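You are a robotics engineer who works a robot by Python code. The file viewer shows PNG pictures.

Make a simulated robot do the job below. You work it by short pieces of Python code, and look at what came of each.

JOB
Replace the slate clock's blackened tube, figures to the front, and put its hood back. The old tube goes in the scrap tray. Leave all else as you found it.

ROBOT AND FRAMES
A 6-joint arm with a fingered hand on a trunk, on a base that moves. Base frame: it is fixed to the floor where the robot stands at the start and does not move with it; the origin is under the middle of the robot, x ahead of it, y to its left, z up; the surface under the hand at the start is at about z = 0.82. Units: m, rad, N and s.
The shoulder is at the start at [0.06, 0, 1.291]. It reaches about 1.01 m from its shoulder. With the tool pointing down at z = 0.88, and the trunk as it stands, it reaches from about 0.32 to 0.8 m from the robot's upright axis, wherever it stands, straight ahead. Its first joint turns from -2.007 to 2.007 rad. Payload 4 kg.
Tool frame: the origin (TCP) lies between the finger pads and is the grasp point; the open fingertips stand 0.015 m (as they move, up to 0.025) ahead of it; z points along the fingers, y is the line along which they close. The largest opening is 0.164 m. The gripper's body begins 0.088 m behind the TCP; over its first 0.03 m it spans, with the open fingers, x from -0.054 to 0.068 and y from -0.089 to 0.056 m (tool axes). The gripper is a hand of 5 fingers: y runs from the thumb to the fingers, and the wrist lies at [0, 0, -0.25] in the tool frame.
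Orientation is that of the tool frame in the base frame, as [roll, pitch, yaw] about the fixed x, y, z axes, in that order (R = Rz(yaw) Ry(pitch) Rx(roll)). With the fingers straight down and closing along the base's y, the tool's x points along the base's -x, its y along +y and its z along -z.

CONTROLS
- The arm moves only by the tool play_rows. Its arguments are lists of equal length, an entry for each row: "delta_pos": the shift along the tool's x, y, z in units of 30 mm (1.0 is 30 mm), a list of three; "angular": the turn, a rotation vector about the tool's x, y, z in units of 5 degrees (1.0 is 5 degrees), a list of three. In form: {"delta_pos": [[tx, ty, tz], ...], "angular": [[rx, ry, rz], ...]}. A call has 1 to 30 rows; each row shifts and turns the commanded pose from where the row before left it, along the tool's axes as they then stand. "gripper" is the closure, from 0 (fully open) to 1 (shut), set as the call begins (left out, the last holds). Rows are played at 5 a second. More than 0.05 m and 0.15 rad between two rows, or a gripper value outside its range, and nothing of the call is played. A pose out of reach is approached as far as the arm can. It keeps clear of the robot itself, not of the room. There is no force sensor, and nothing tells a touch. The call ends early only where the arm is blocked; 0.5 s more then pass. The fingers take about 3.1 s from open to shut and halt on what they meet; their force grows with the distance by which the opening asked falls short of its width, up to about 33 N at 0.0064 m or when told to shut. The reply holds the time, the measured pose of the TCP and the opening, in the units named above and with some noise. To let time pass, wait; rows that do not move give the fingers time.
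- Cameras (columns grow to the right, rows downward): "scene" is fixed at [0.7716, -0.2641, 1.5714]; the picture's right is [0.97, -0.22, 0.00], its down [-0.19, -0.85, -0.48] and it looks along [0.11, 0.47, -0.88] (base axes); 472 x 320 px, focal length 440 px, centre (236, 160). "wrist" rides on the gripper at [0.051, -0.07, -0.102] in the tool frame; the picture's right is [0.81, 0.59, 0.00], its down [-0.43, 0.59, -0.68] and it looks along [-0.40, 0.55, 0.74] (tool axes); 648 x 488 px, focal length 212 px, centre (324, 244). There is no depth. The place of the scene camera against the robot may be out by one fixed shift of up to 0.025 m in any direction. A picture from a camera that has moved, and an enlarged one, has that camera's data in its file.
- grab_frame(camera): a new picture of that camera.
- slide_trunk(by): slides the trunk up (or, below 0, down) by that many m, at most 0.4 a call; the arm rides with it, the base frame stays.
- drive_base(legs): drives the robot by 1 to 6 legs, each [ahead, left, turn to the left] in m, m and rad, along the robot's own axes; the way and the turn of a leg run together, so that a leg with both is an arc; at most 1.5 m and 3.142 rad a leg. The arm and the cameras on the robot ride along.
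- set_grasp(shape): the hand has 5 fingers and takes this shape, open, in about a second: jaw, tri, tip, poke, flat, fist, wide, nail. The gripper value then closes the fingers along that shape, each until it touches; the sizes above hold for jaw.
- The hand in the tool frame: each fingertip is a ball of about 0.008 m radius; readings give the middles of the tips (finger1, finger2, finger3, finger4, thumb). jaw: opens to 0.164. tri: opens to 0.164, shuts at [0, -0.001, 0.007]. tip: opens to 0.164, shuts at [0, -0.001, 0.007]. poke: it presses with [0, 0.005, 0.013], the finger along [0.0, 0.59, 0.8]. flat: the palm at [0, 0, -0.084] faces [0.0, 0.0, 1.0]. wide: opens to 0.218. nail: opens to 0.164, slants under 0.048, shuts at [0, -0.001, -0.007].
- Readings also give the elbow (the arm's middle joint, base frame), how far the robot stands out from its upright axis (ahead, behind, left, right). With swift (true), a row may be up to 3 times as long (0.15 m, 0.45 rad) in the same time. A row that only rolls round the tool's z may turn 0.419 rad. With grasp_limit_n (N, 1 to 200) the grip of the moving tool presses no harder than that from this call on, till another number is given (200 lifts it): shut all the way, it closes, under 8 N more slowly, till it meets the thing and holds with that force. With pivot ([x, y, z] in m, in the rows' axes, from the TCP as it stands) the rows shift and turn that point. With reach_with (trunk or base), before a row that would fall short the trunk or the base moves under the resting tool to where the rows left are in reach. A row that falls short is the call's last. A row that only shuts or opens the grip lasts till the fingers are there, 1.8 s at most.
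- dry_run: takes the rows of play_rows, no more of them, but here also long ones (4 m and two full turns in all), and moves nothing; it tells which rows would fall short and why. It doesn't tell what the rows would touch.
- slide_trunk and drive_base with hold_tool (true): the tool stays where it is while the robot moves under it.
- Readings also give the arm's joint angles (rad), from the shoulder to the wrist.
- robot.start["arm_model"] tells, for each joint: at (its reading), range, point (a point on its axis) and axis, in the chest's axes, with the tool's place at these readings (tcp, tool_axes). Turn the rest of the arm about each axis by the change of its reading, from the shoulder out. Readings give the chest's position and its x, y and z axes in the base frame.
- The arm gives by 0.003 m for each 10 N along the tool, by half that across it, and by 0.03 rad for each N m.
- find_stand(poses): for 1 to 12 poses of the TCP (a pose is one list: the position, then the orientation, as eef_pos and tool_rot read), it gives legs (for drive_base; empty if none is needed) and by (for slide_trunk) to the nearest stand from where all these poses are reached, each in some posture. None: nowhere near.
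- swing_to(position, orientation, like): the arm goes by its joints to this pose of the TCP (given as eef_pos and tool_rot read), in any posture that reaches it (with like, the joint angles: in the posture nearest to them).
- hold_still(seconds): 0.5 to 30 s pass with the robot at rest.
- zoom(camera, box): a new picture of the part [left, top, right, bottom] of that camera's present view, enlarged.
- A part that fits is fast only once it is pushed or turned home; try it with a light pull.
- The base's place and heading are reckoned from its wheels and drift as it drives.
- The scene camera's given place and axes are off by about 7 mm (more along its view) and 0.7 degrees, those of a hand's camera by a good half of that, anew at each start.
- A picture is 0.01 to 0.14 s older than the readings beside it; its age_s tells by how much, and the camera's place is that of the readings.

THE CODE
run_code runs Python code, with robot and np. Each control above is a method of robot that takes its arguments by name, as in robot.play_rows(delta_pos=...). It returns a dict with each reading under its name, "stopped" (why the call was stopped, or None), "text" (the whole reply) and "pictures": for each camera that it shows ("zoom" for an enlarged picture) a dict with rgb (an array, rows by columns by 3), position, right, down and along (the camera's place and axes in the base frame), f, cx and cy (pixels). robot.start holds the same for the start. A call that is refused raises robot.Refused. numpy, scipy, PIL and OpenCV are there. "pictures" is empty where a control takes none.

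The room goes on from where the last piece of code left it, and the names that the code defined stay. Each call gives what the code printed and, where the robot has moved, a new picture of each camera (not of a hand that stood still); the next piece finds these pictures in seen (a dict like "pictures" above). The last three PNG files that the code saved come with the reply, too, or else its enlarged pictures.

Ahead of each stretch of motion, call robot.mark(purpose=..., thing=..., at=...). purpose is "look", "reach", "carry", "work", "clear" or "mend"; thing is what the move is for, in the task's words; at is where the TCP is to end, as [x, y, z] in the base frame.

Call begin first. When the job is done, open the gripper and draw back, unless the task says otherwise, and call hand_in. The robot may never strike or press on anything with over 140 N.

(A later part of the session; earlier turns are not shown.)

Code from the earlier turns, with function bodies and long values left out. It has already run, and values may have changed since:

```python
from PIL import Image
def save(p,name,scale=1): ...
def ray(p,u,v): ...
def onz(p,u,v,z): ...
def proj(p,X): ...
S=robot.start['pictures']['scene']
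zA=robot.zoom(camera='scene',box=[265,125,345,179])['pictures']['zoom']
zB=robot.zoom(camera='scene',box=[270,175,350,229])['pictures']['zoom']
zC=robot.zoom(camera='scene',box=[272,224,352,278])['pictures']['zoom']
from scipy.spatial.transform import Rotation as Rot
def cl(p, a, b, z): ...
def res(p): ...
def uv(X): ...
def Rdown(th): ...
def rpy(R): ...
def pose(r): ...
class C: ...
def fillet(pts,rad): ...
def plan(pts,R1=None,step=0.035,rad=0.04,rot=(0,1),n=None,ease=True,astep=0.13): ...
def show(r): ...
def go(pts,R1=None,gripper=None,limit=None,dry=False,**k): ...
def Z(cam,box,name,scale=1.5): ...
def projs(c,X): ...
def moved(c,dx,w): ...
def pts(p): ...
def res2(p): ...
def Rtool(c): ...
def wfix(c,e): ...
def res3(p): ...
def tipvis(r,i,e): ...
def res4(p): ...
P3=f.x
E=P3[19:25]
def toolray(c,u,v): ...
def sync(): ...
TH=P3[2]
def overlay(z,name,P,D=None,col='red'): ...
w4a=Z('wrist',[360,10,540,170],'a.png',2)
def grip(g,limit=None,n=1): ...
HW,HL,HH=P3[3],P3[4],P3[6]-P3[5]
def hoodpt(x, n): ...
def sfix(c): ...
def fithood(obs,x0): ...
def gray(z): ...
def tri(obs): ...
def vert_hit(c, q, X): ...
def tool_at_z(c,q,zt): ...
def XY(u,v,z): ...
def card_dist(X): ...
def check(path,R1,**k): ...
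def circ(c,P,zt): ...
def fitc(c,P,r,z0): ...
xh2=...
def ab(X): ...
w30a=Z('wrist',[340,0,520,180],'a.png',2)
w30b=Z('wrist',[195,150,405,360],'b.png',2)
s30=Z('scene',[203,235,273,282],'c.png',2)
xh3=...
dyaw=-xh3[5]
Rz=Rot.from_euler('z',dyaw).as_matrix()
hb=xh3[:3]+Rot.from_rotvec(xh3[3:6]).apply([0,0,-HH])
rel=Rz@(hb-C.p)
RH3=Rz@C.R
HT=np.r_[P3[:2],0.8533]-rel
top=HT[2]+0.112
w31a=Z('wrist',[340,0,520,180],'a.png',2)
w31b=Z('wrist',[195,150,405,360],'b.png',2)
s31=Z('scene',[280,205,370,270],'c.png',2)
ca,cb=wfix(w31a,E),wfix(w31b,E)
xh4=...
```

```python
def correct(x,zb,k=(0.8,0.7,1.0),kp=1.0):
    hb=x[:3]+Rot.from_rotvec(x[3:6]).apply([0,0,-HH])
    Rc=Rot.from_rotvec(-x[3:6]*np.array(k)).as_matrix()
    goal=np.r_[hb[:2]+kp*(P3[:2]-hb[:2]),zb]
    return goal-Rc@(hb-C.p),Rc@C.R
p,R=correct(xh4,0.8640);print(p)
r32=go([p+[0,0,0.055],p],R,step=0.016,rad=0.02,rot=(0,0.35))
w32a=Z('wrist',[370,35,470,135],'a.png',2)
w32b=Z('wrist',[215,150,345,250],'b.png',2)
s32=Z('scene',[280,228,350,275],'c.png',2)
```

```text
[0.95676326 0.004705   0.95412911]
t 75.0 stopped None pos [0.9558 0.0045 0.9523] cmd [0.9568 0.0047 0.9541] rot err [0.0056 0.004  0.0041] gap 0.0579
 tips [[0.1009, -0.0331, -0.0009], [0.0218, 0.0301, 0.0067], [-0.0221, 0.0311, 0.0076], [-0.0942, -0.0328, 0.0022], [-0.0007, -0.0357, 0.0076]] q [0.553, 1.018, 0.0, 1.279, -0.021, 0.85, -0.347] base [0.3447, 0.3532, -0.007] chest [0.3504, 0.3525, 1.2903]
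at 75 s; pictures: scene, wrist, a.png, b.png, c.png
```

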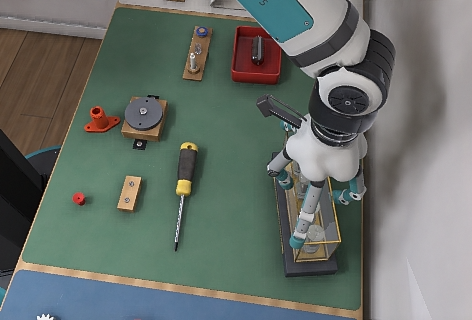

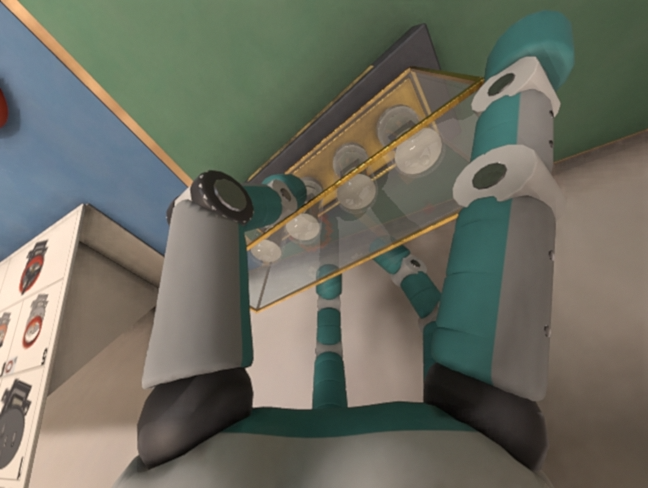

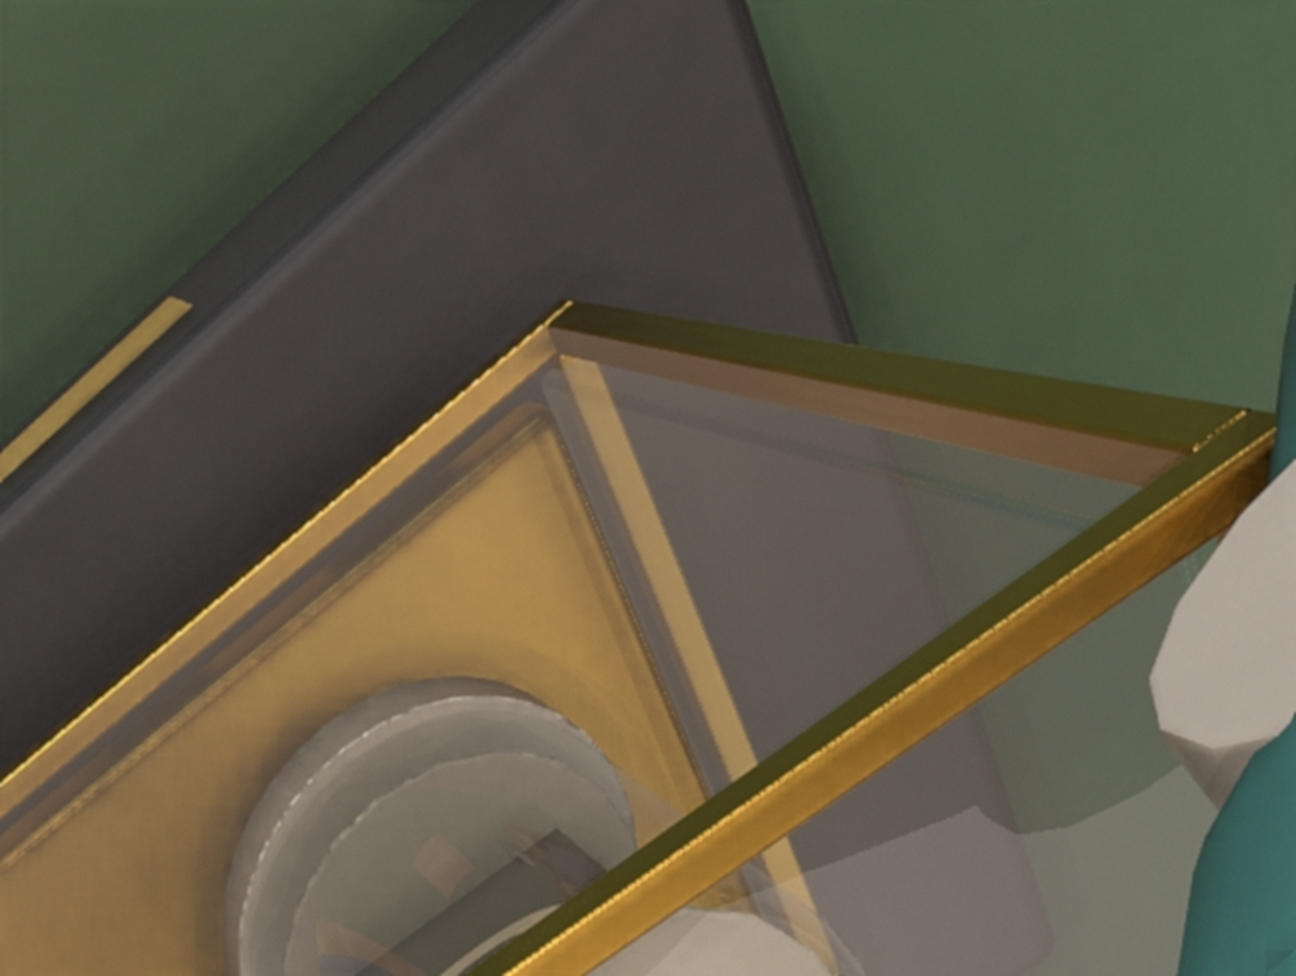

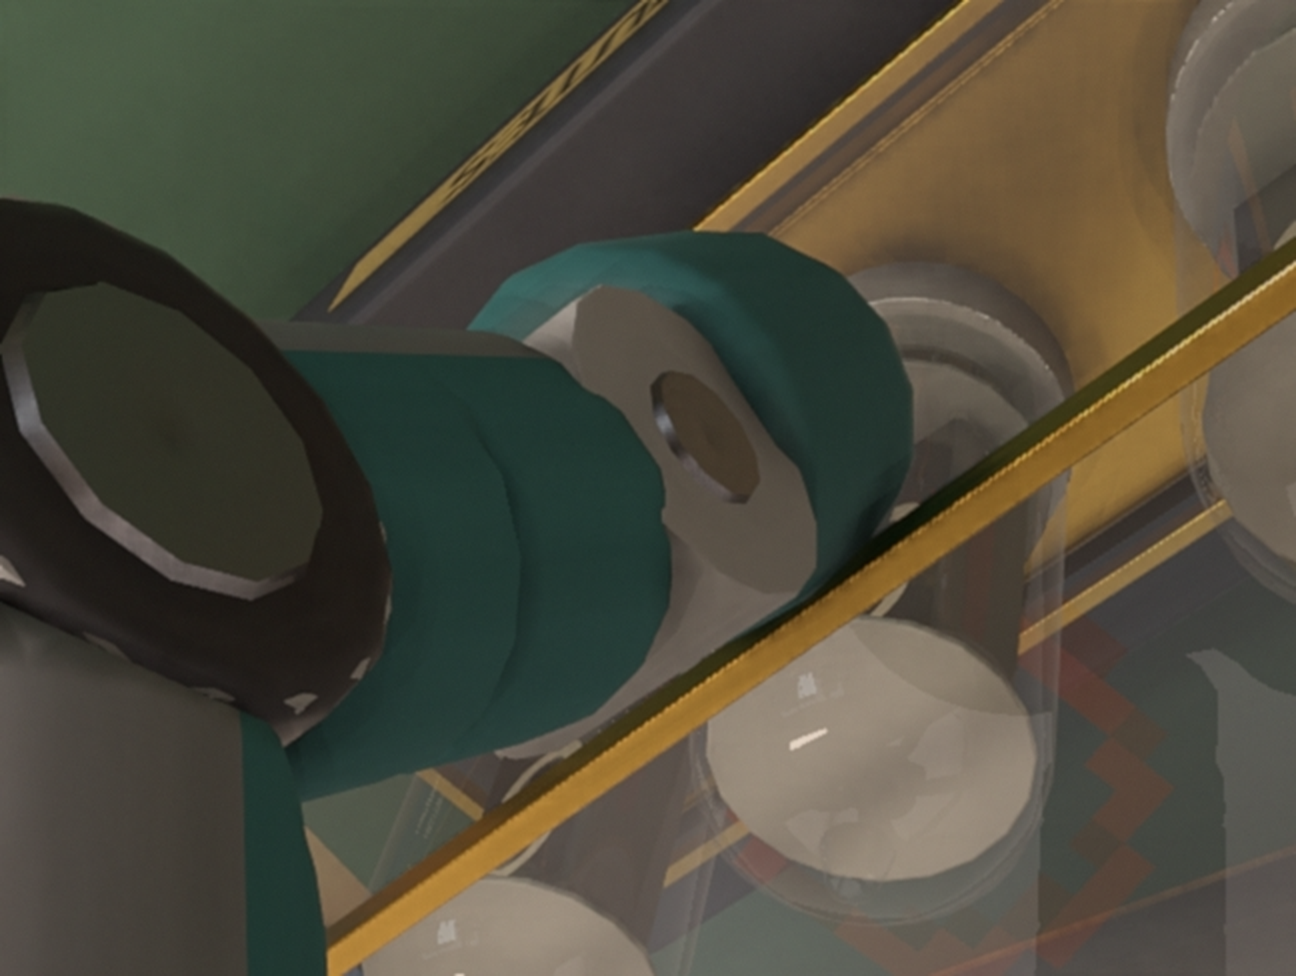

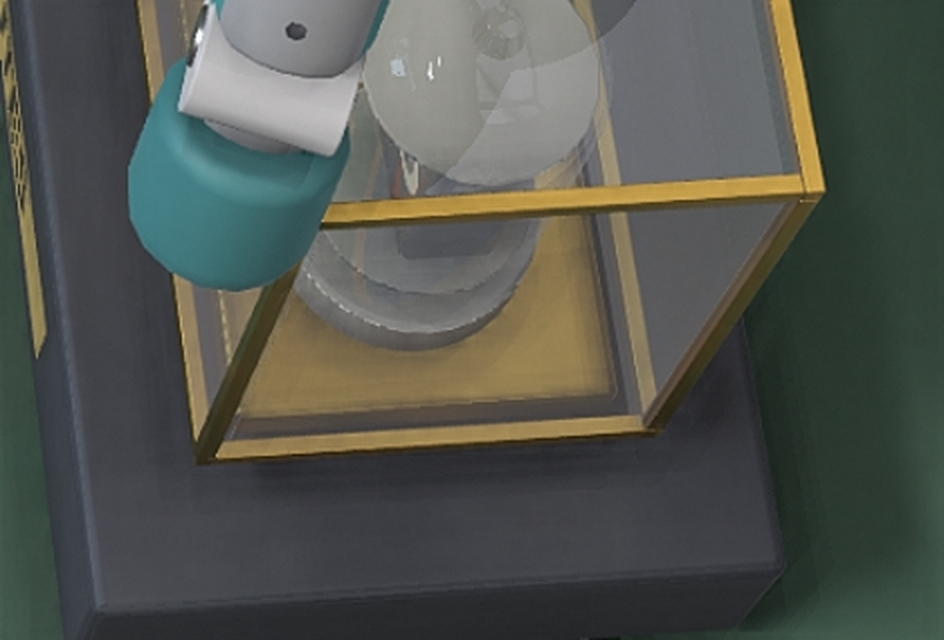

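```python
ca=wfix(w32a,E)
# take the pose noise out by the base's own corner, the same way as when the hood first stood there
for c,q,n in [(wfix(w4a,E),(417,434),'plate@start'),(wfix(w4a,E),(437,351),'hood@start'),(ca,(550,418),'plate now'),(ca,(571,299),'hood now')]:
    for z in ([0.8595] if 'plate' in n else [0.8533] if 'start' in n else [0.861,0.863,0.865]): print(n,z,ab(onz(c,q[0]/2,q[1]/2,z)))
for c,q,n in [(zC,(265,459),'FR start'),(zC,(665,434),'BR start'),(s32,(196,465),'FR now'),(s32,(660,436),'BR now')]:
    for z in ([0.8533] if 'start' in n else [0.861,0.863,0.865]): print(n,z,ab(onz(sfix(c),q[0]/2,q[1]/2,z)))
w32c=Z('wrist',[195,150,405,360],'b.png',2);w32d=Z('wrist',[340,0,520,180],'a.png',2)
```

```text
plate@start 0.8595 [-0.0232  0.0904]
hood@start 0.8533 [-0.0272  0.0962]
plate now 0.8595 [-0.0253  0.0923]
hood now 0.861 [-0.031   0.0958]
hood now 0.863 [-0.0315  0.0954]
hood now 0.865 [-0.0319  0.095 ]
FR start 0.8533 [-0.0278 -0.096 ]
BR start 0.8533 [ 0.0278 -0.096 ]
FR now 0.861 [-0.0288 -0.0973]
FR now 0.863 [-0.0291 -0.0978]
FR now 0.865 [-0.0294 -0.0983]
BR now 0.861 [ 0.0271 -0.0972]
BR now 0.863 [ 0.0267 -0.0977]
BR now 0.865 [ 0.0262 -0.0983]
at 75 s; pictures: b.png, a.png
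```

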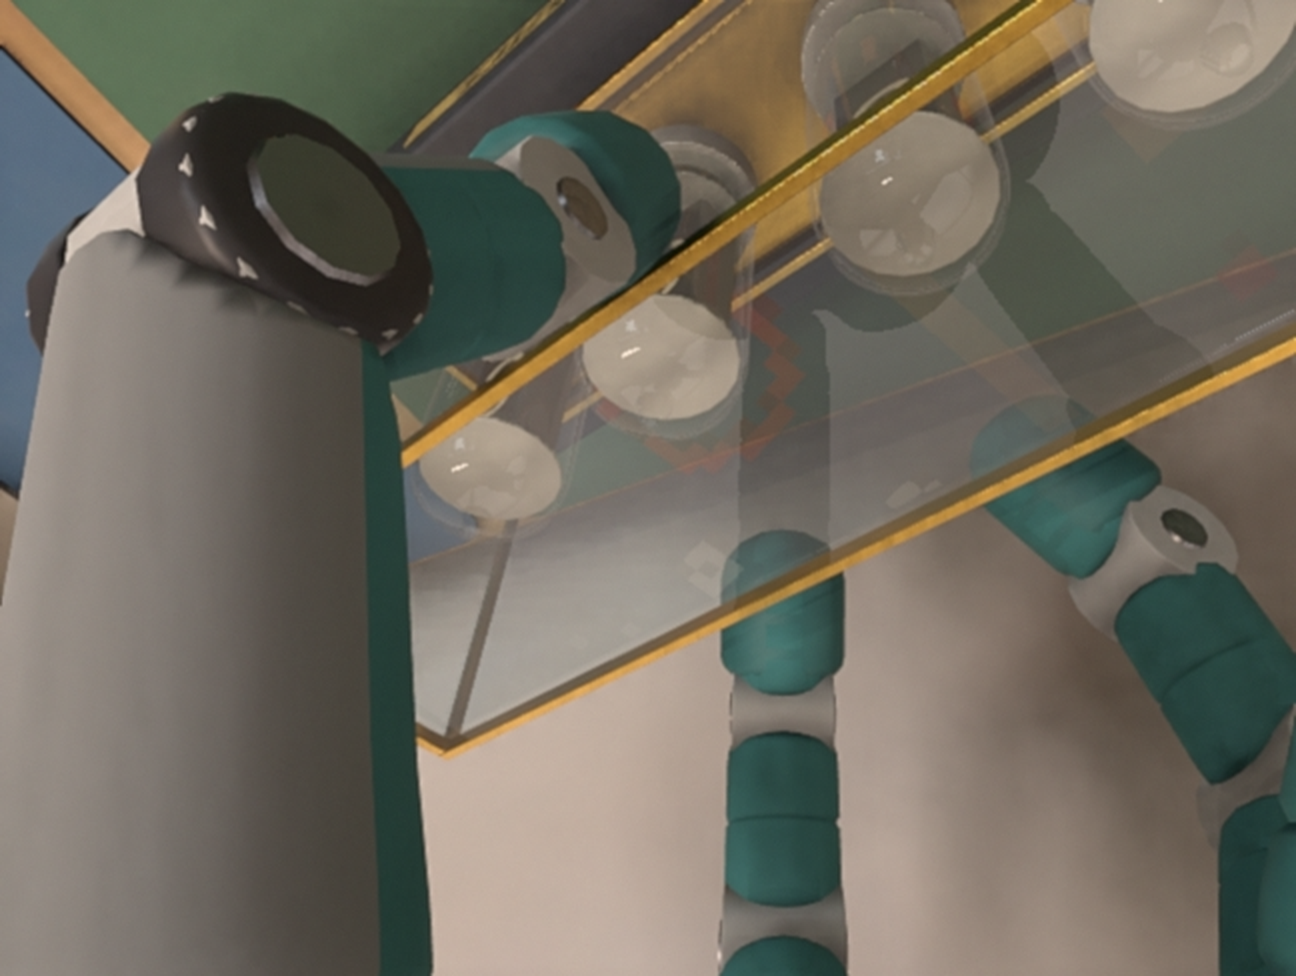

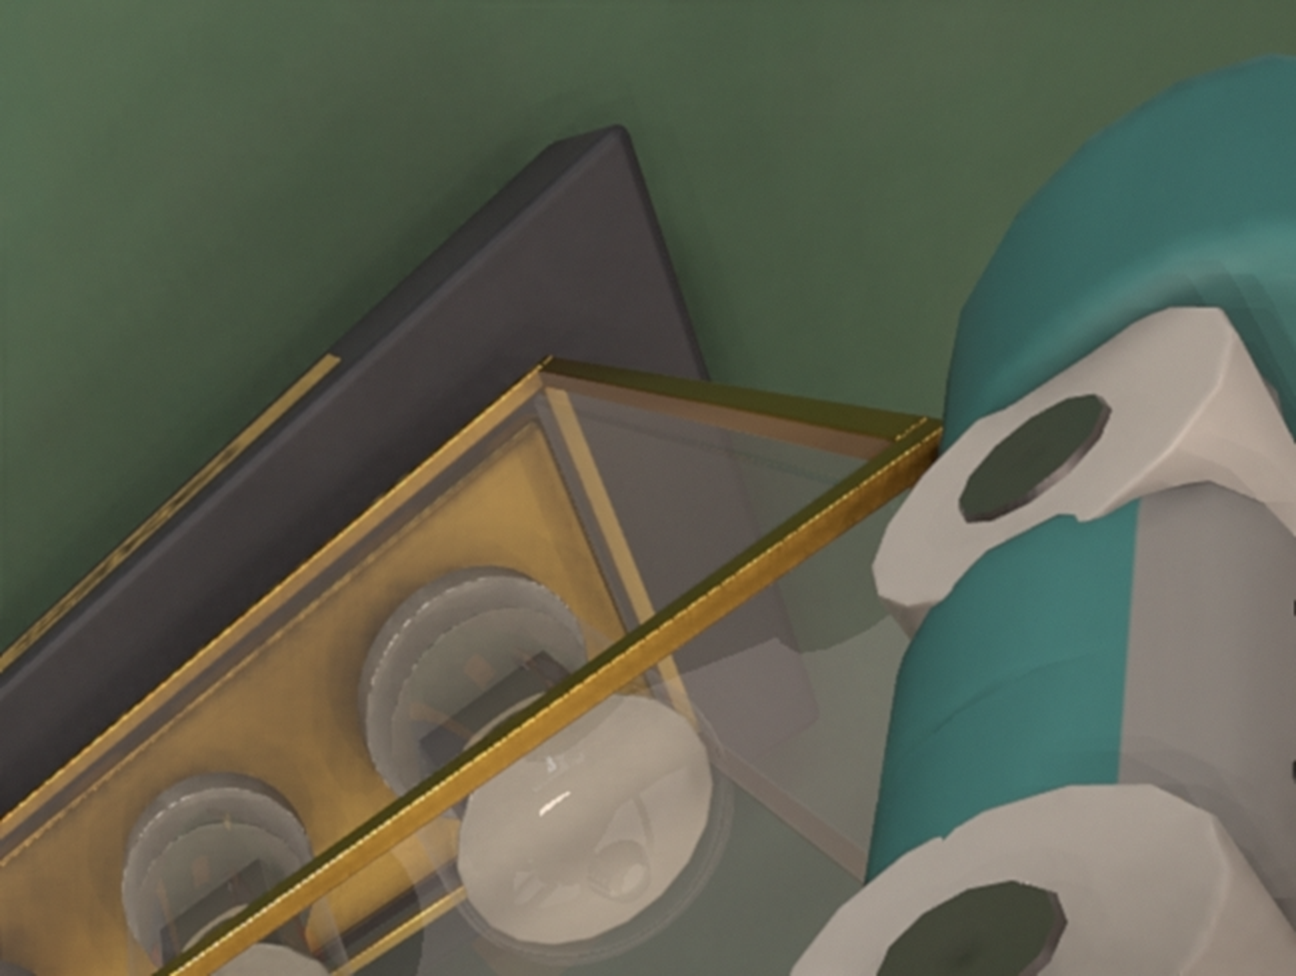

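```python
ea=np.array([np.cos(TH),np.sin(TH),0]);eb=np.array([-np.sin(TH),np.cos(TH),0])
r33=go([C.p+ea*0.0015+eb*0.0017+[0,0,-0.002]],Rot.from_euler('z',-0.003).as_matrix()@C.R,n=2)
w33a=Z('wrist',[370,35,470,135],'a.png',2)
s33=Z('scene',[280,228,350,275],'c.png',2)
```

```text
t 75.7 stopped None pos [0.9587 0.0067 0.9507] cmd [0.9585 0.0061 0.9521] rot err [ 0.007   0.0057 -0.0039] gap 0.0579
 tips [[0.1009, -0.0331, -0.0009], [0.0218, 0.0301, 0.0067], [-0.0221, 0.0311, 0.0076], [-0.0942, -0.0328, 0.0022], [-0.0007, -0.0357, 0.0076]] q [0.548, 1.023, 0.0, 1.274, -0.021, 0.852, -0.335] base [0.3447, 0.3532, -0.007] chest [0.3506, 0.3526, 1.2903]
at 76 s; pictures: scene, wrist, a.png, c.png
```

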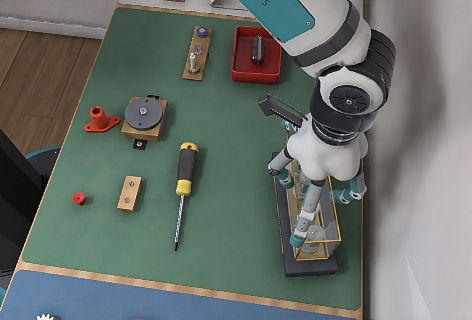

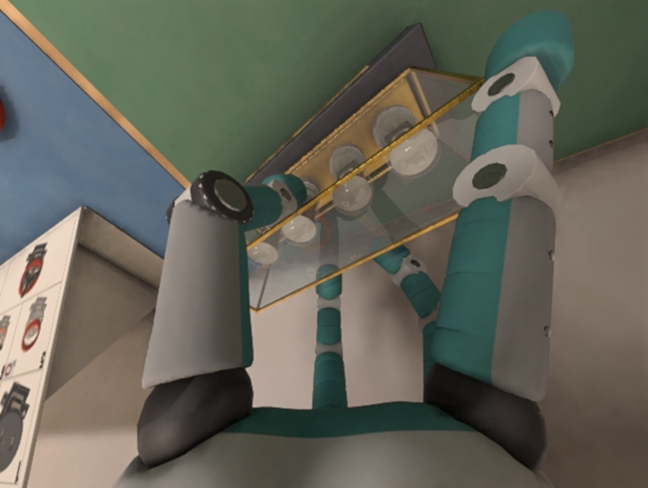

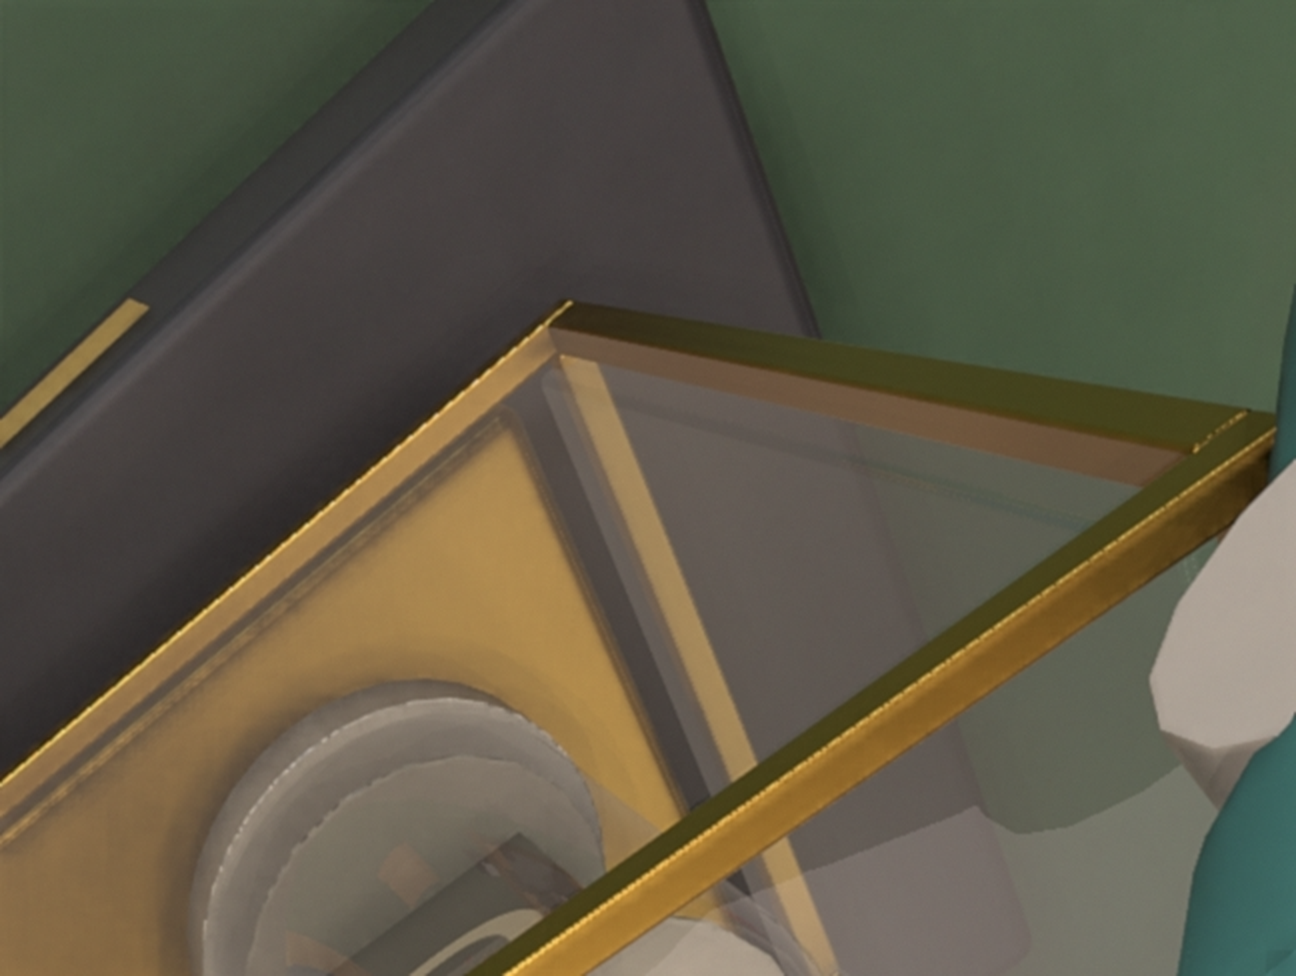

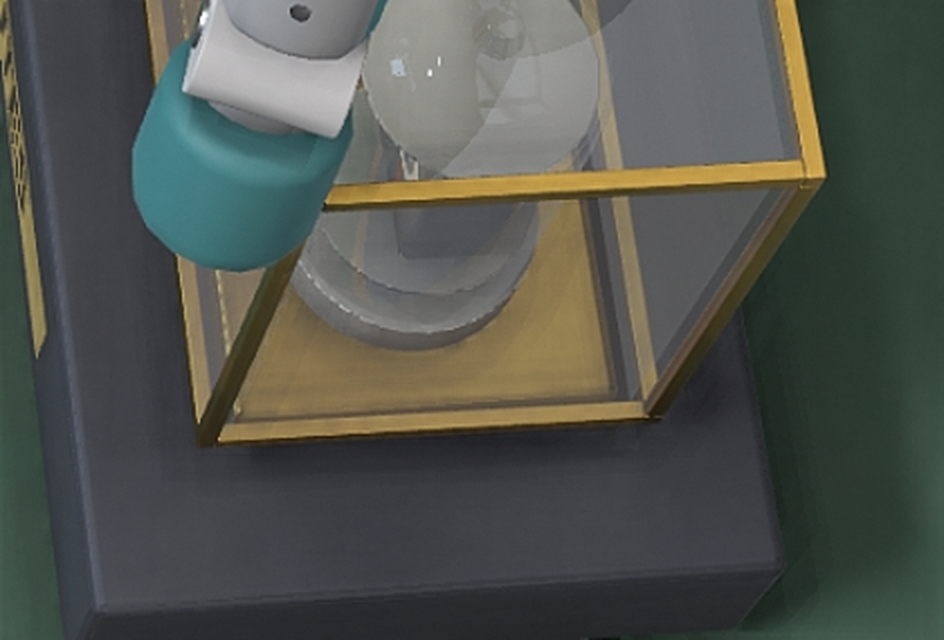

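```python
ca=wfix(w33a,E)
pc=ab(onz(ca,508/2,417/2,0.8595))
for z in(0.859,0.861,0.863):
    print(z,'left hood-plate',ab(onz(ca,571/2,299/2,z))-pc,'FR',ab(onz(sfix(s33),198/2,447/2,z)),'BR',ab(onz(sfix(s33),663/2,420/2,z)))
x=fithood([(sfix(s33),(826,179),'htBR'),(sfix(s33),(663,420),'hbBR'),(sfix(s33),(198,447),'hbFR'),(ca,(571,299),'hbFL'),(wfix(w32d,E)|{k:ca[k] if False else wfix(w33a,E)[k] for k in('position','right','down','along')},(695,741),'hbBL')],np.r_[P3[:2],0.953,0,0,0])
for n in('hbFL','hbBL','hbFR','hbBR'): X=hoodpt(x,n);print(n,ab(X),X[2].round(4))
```

```text
0.859 left hood-plate [-0.0033  0.0063] FR [-0.028  -0.0946] BR [ 0.0283 -0.0948]
0.861 left hood-plate [-0.0037  0.0059] FR [-0.0283 -0.0951] BR [ 0.0278 -0.0953]
0.863 left hood-plate [-0.0041  0.0054] FR [-0.0286 -0.0957] BR [ 0.0273 -0.0958]
hood [ 0.9557  0.0057  0.9548  0.0013 -0.0007 -0.0066] res [ 0.5 -0.4 -2.2  0.7 -0.4 -0.8 -2.7  2.4  6.6 -3.1]
hbFL [-0.0273  0.0974] 0.8629
hbBL [0.0284 0.097 ] 0.8629
hbFR [-0.0286 -0.0955] 0.8626
hbBR [ 0.0271 -0.0958] 0.8626
at 76 s; pictures: none, as the robot has not moved
```

```python
r34=go([C.p-eb*0.0003+[0,0,-0.0105]],step=0.0028)
w34a=Z('wrist',[370,35,470,135],'a.png',2)
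s34=Z('scene',[280,228,350,275],'c.png',2)
```

```text
t 77.1 stopped None pos [0.9597 0.0069 0.9401] cmd [0.9585 0.0059 0.9416] rot err [ 0.0089  0.0053 -0.0039] gap 0.0579
 tips [[0.1009, -0.0331, -0.0009], [0.0218, 0.0301, 0.0067], [-0.0221, 0.0311, 0.0076], [-0.0942, -0.0328, 0.0022], [-0.0007, -0.0357, 0.0076]] q [0.548, 1.045, 0.0, 1.26, -0.019, 0.843, -0.335] base [0.3447, 0.3532, -0.007] chest [0.3503, 0.3526, 1.2904]
at 77 s; pictures: scene, wrist, a.png, c.png
```

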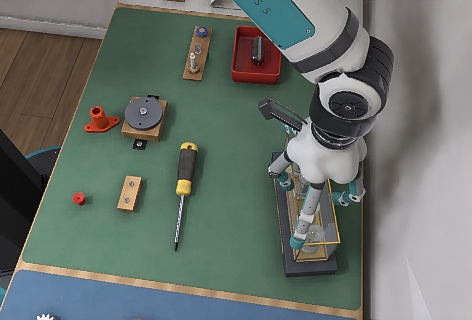

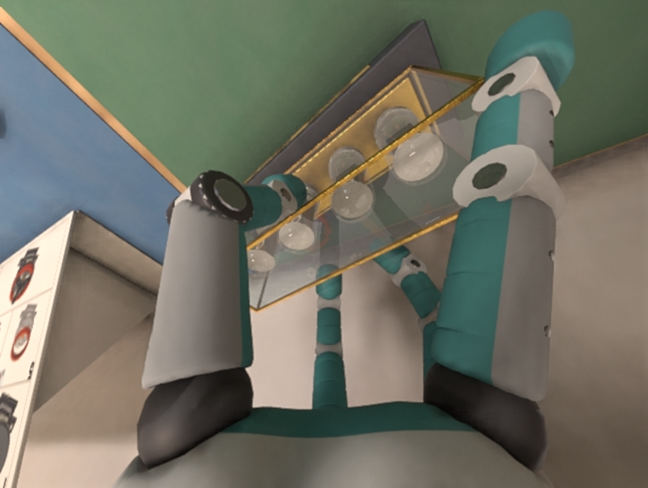

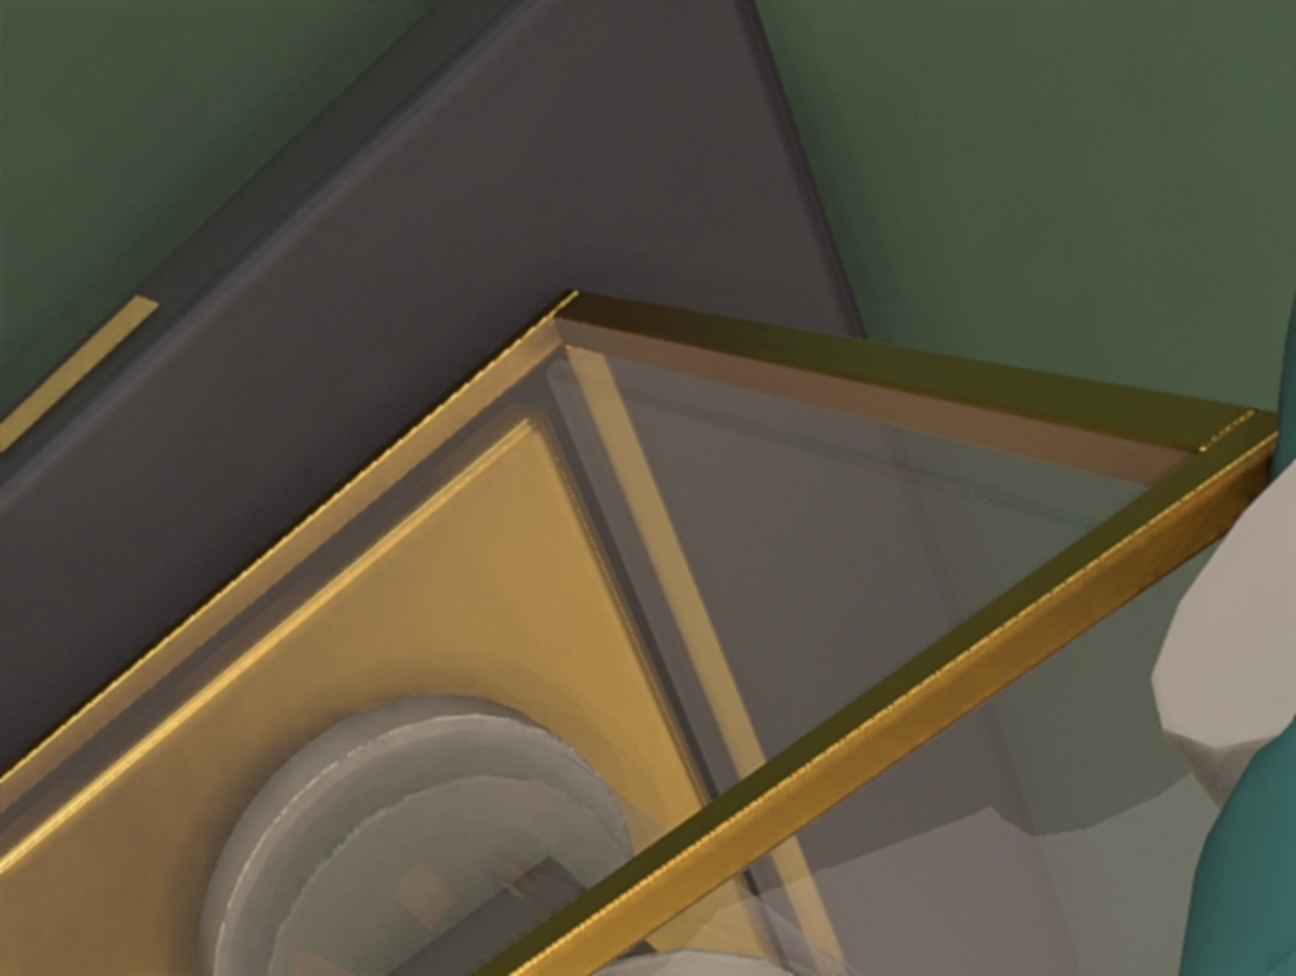

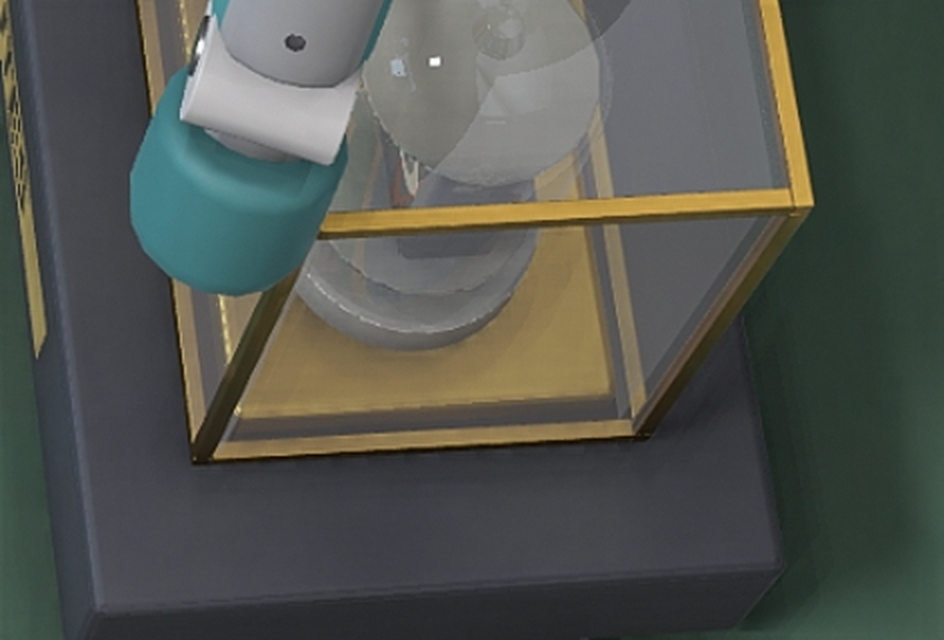

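```python
for q,n in [((191,464),'hbFR'),((650,439),'hbBR'),((814,208),'htBR')]: print(n,(np.array(q)-projs(sfix(s34),pts(P3)[n])).round(1),'px (0.13 mm each)')
END=np.array([0.80,0.20,1.08])
robot.mark(purpose='clear',thing='hood of the slate clock',at=END.tolist())
r=grip(0.47,200)
s35=Z('scene',[280,228,350,275],'c.png',2)
```

```text
hbFR [ -4.1 -11.1] px (0.13 mm each)
hbBR [-2.7 -7.9] px (0.13 mm each)
htBR [-1.5 -1.9] px (0.13 mm each)
t 78.7 stopped None pos [0.9586 0.0066 0.9395] cmd [0.9585 0.0059 0.9416] rot err [ 0.0062  0.0018 -0.0039] gap 0.0858
 tips [[0.1122, -0.0362, -0.0114], [0.0302, 0.0402, 0.0066], [-0.03, 0.0421, 0.0075], [-0.1126, -0.036, -0.0101], [0.0004, -0.0508, 0.0078]] q [0.548, 1.047, 0.0, 1.258, -0.021, 0.841, -0.335] base [0.3447, 0.3532, -0.007] chest [0.3503, 0.3526, 1.2903]
at 79 s; pictures: scene, wrist, c.png
```

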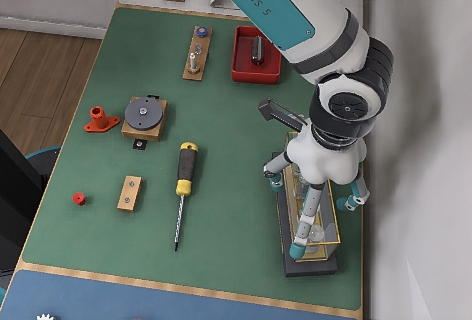

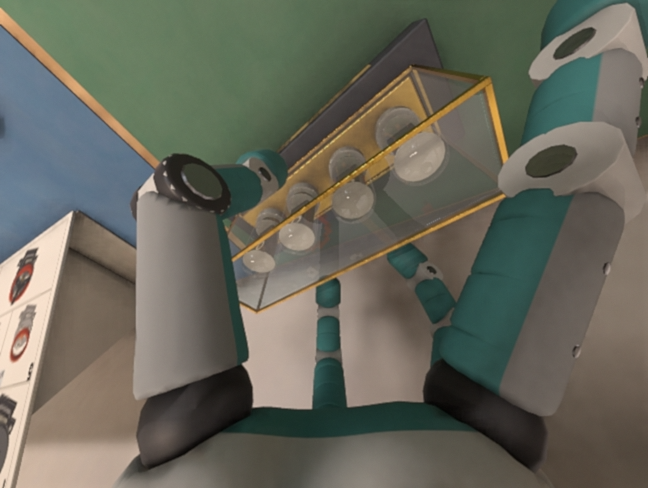

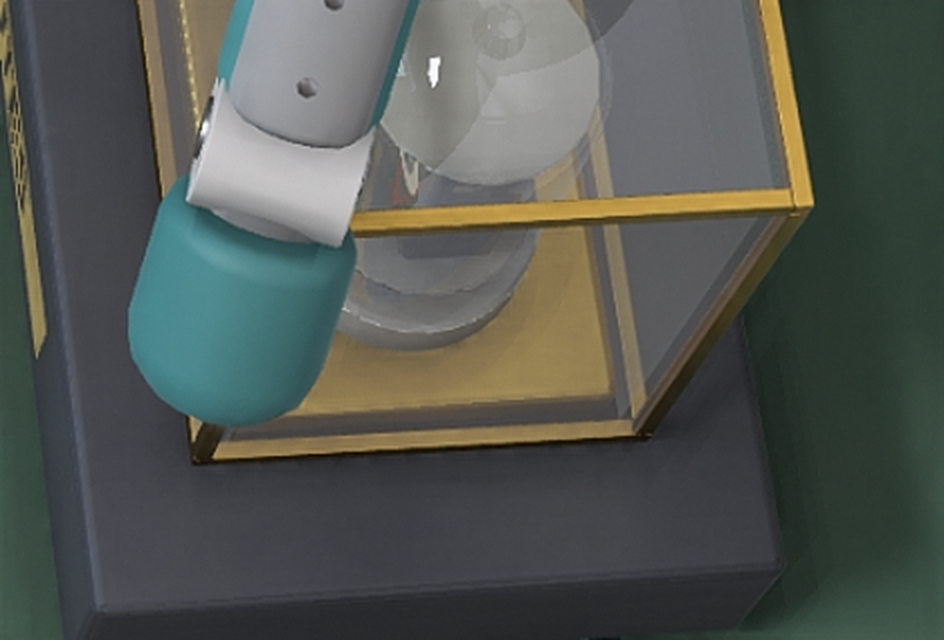

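```python
END=np.array([0.76,0.16,1.07])
robot.mark(purpose='clear',thing='hood of the slate clock',at=END.tolist())
r36=go([C.p+[0,0,0.10],END],Rdown(TH),gripper=0.0,step=0.04,rad=0.06,rot=(0.3,1))
fA=Z('scene',[265,125,345,179],'x1.png',2);fB=Z('scene',[270,175,350,229],'x2.png',2);fC=Z('scene',[272,224,352,278],'x3.png',2)
def blend(p,q): return np.hstack([np.asarray(p['rgb']),np.asarray(q['rgb'])])
Image.fromarray(np.vstack([blend(zA,fA),blend(zB,fB),blend(zC,fC)]).astype(np.uint8)).resize((1416,1440)).save('a.png')
q=proj(robot.grab_frame(camera='wrist')['pictures']['wrist'],np.r_[P3[:2],0.89])
wf=Z('wrist',[q[0]-80,q[1]-60,q[0]+80,q[1]+60],'b.png',2)
Image.open('b.png').rotate(180).save('b.png')
sf=robot.grab_frame(camera='scene')['pictures']['scene']
Image.fromarray(blend(S,sf).astype(np.uint8)).resize((1416,480)).save('c.png')
```

```text
t 81.9 stopped None pos [0.7609 0.1608 1.0689] cmd [0.76 0.16 1.07] rot err [ 0.0047  0.0039 -0.0061] gap 0.1634
 tips [[0.113, -0.0374, -0.0109], [0.0533, 0.0727, 0.0054], [-0.0534, 0.0732, 0.0069], [-0.1126, -0.036, -0.0101], [0.0007, -0.0897, 0.0062]] q [0.494, 0.265, 0.0, 2.238, 0.005, 0.644, -0.339] base [0.3447, 0.3532, -0.007] chest [0.348, 0.355, 1.2907]
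at 82 s; pictures: scene, wrist, a.png, b.png, c.png
```

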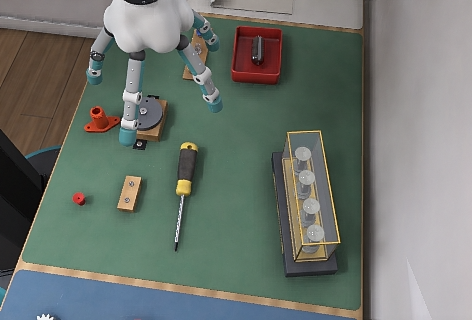

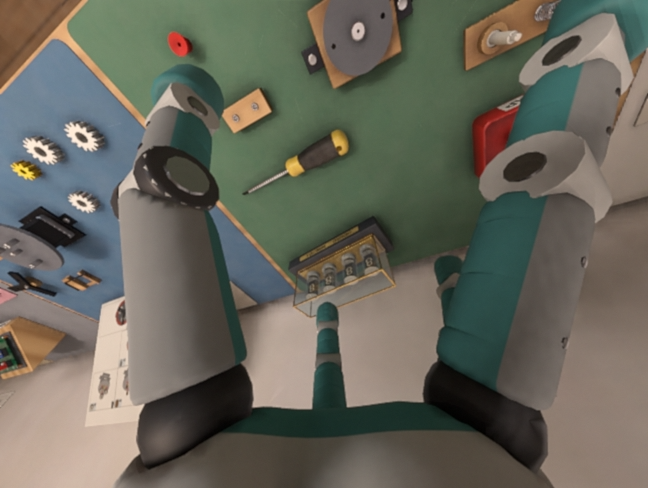

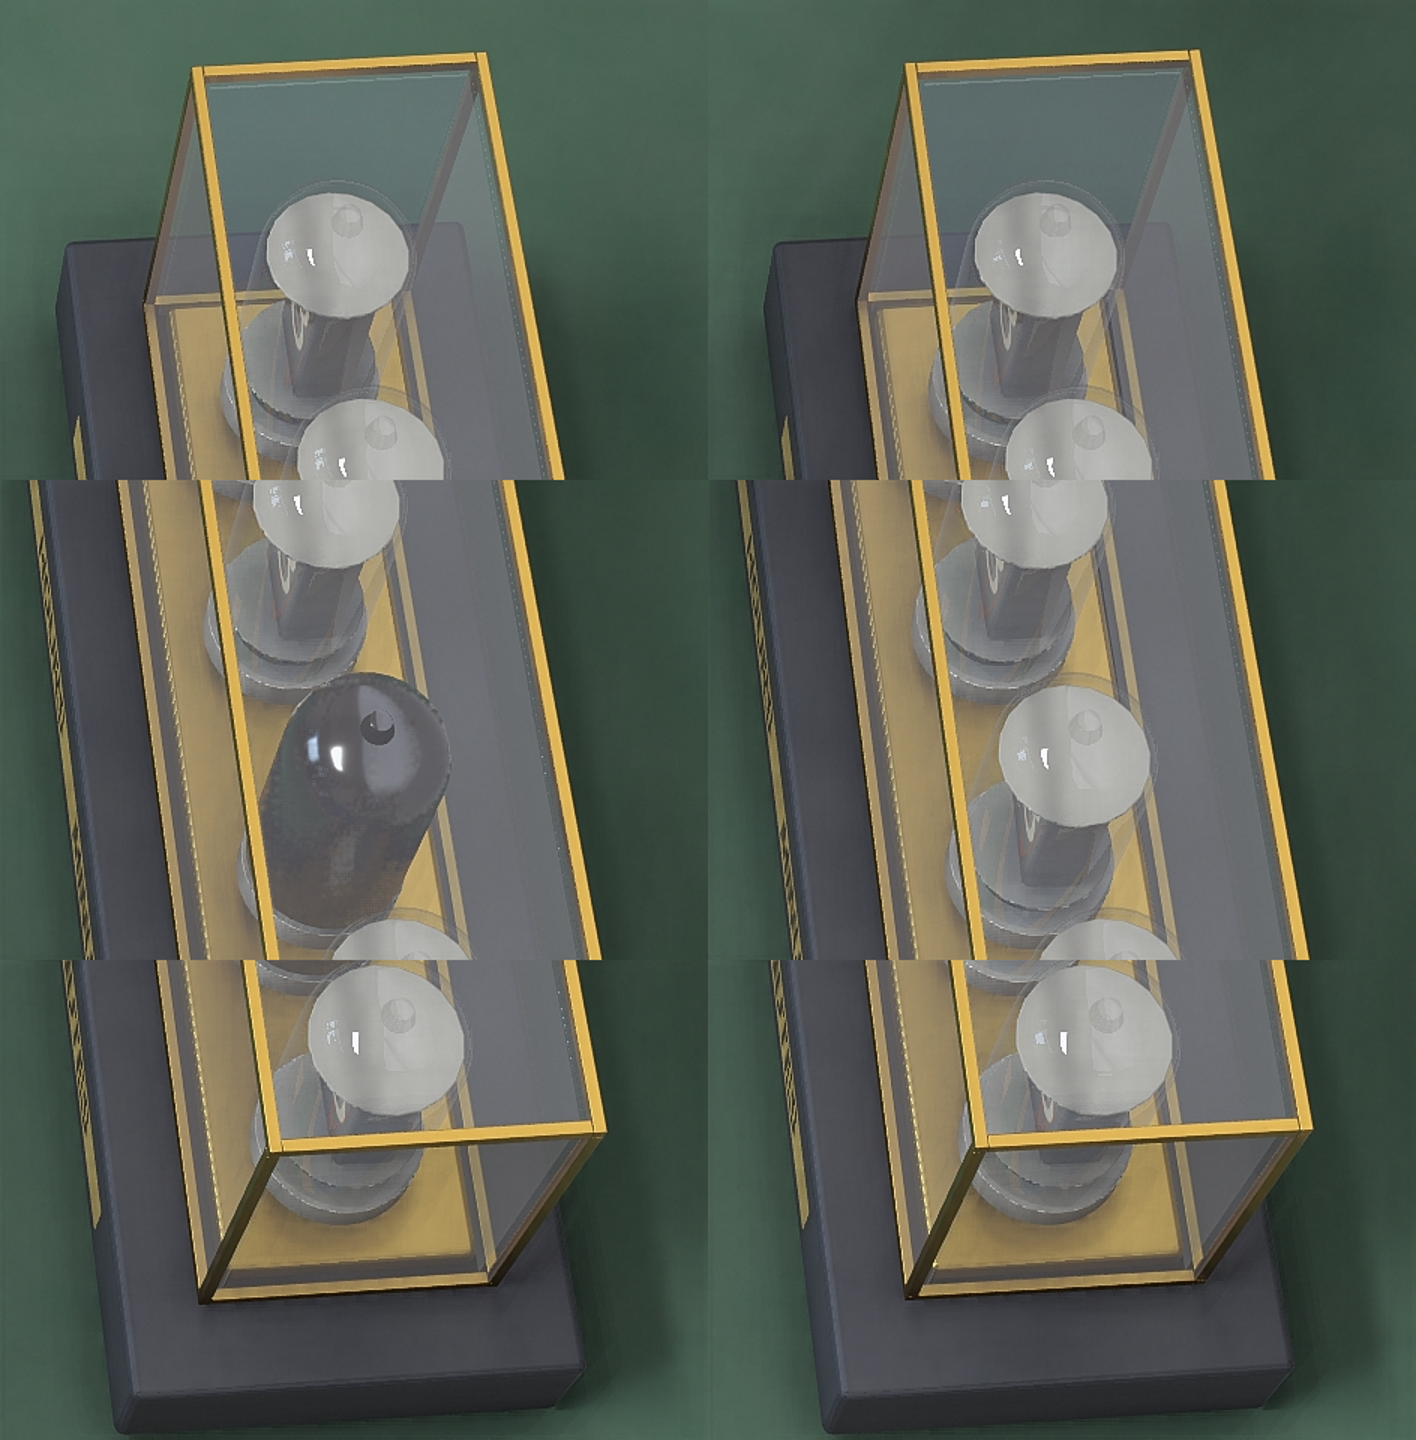

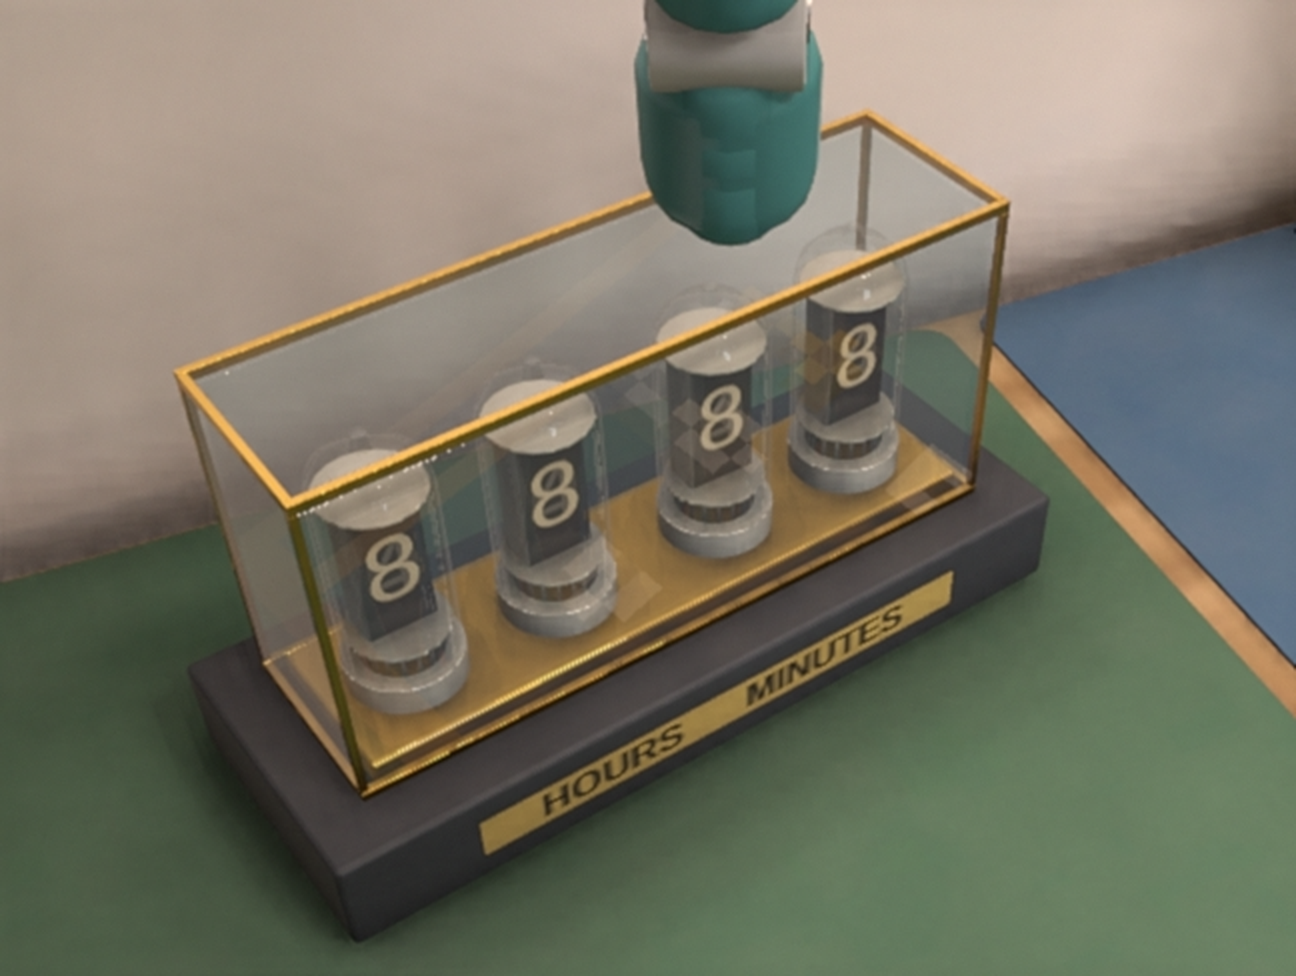

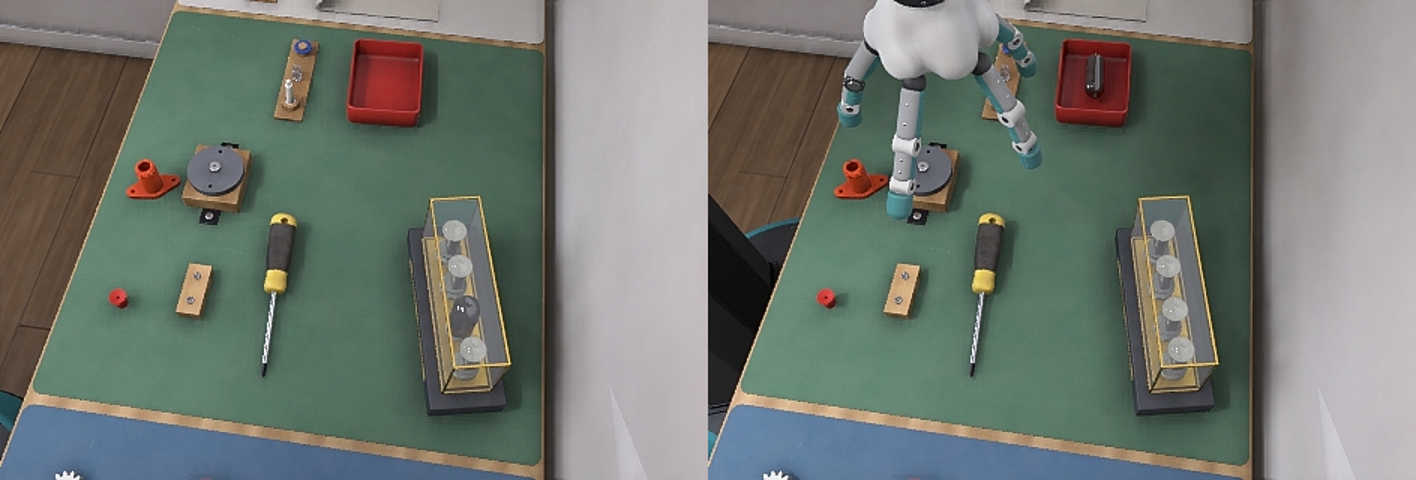

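Request:
hand_in()

```text
Handed in.
```

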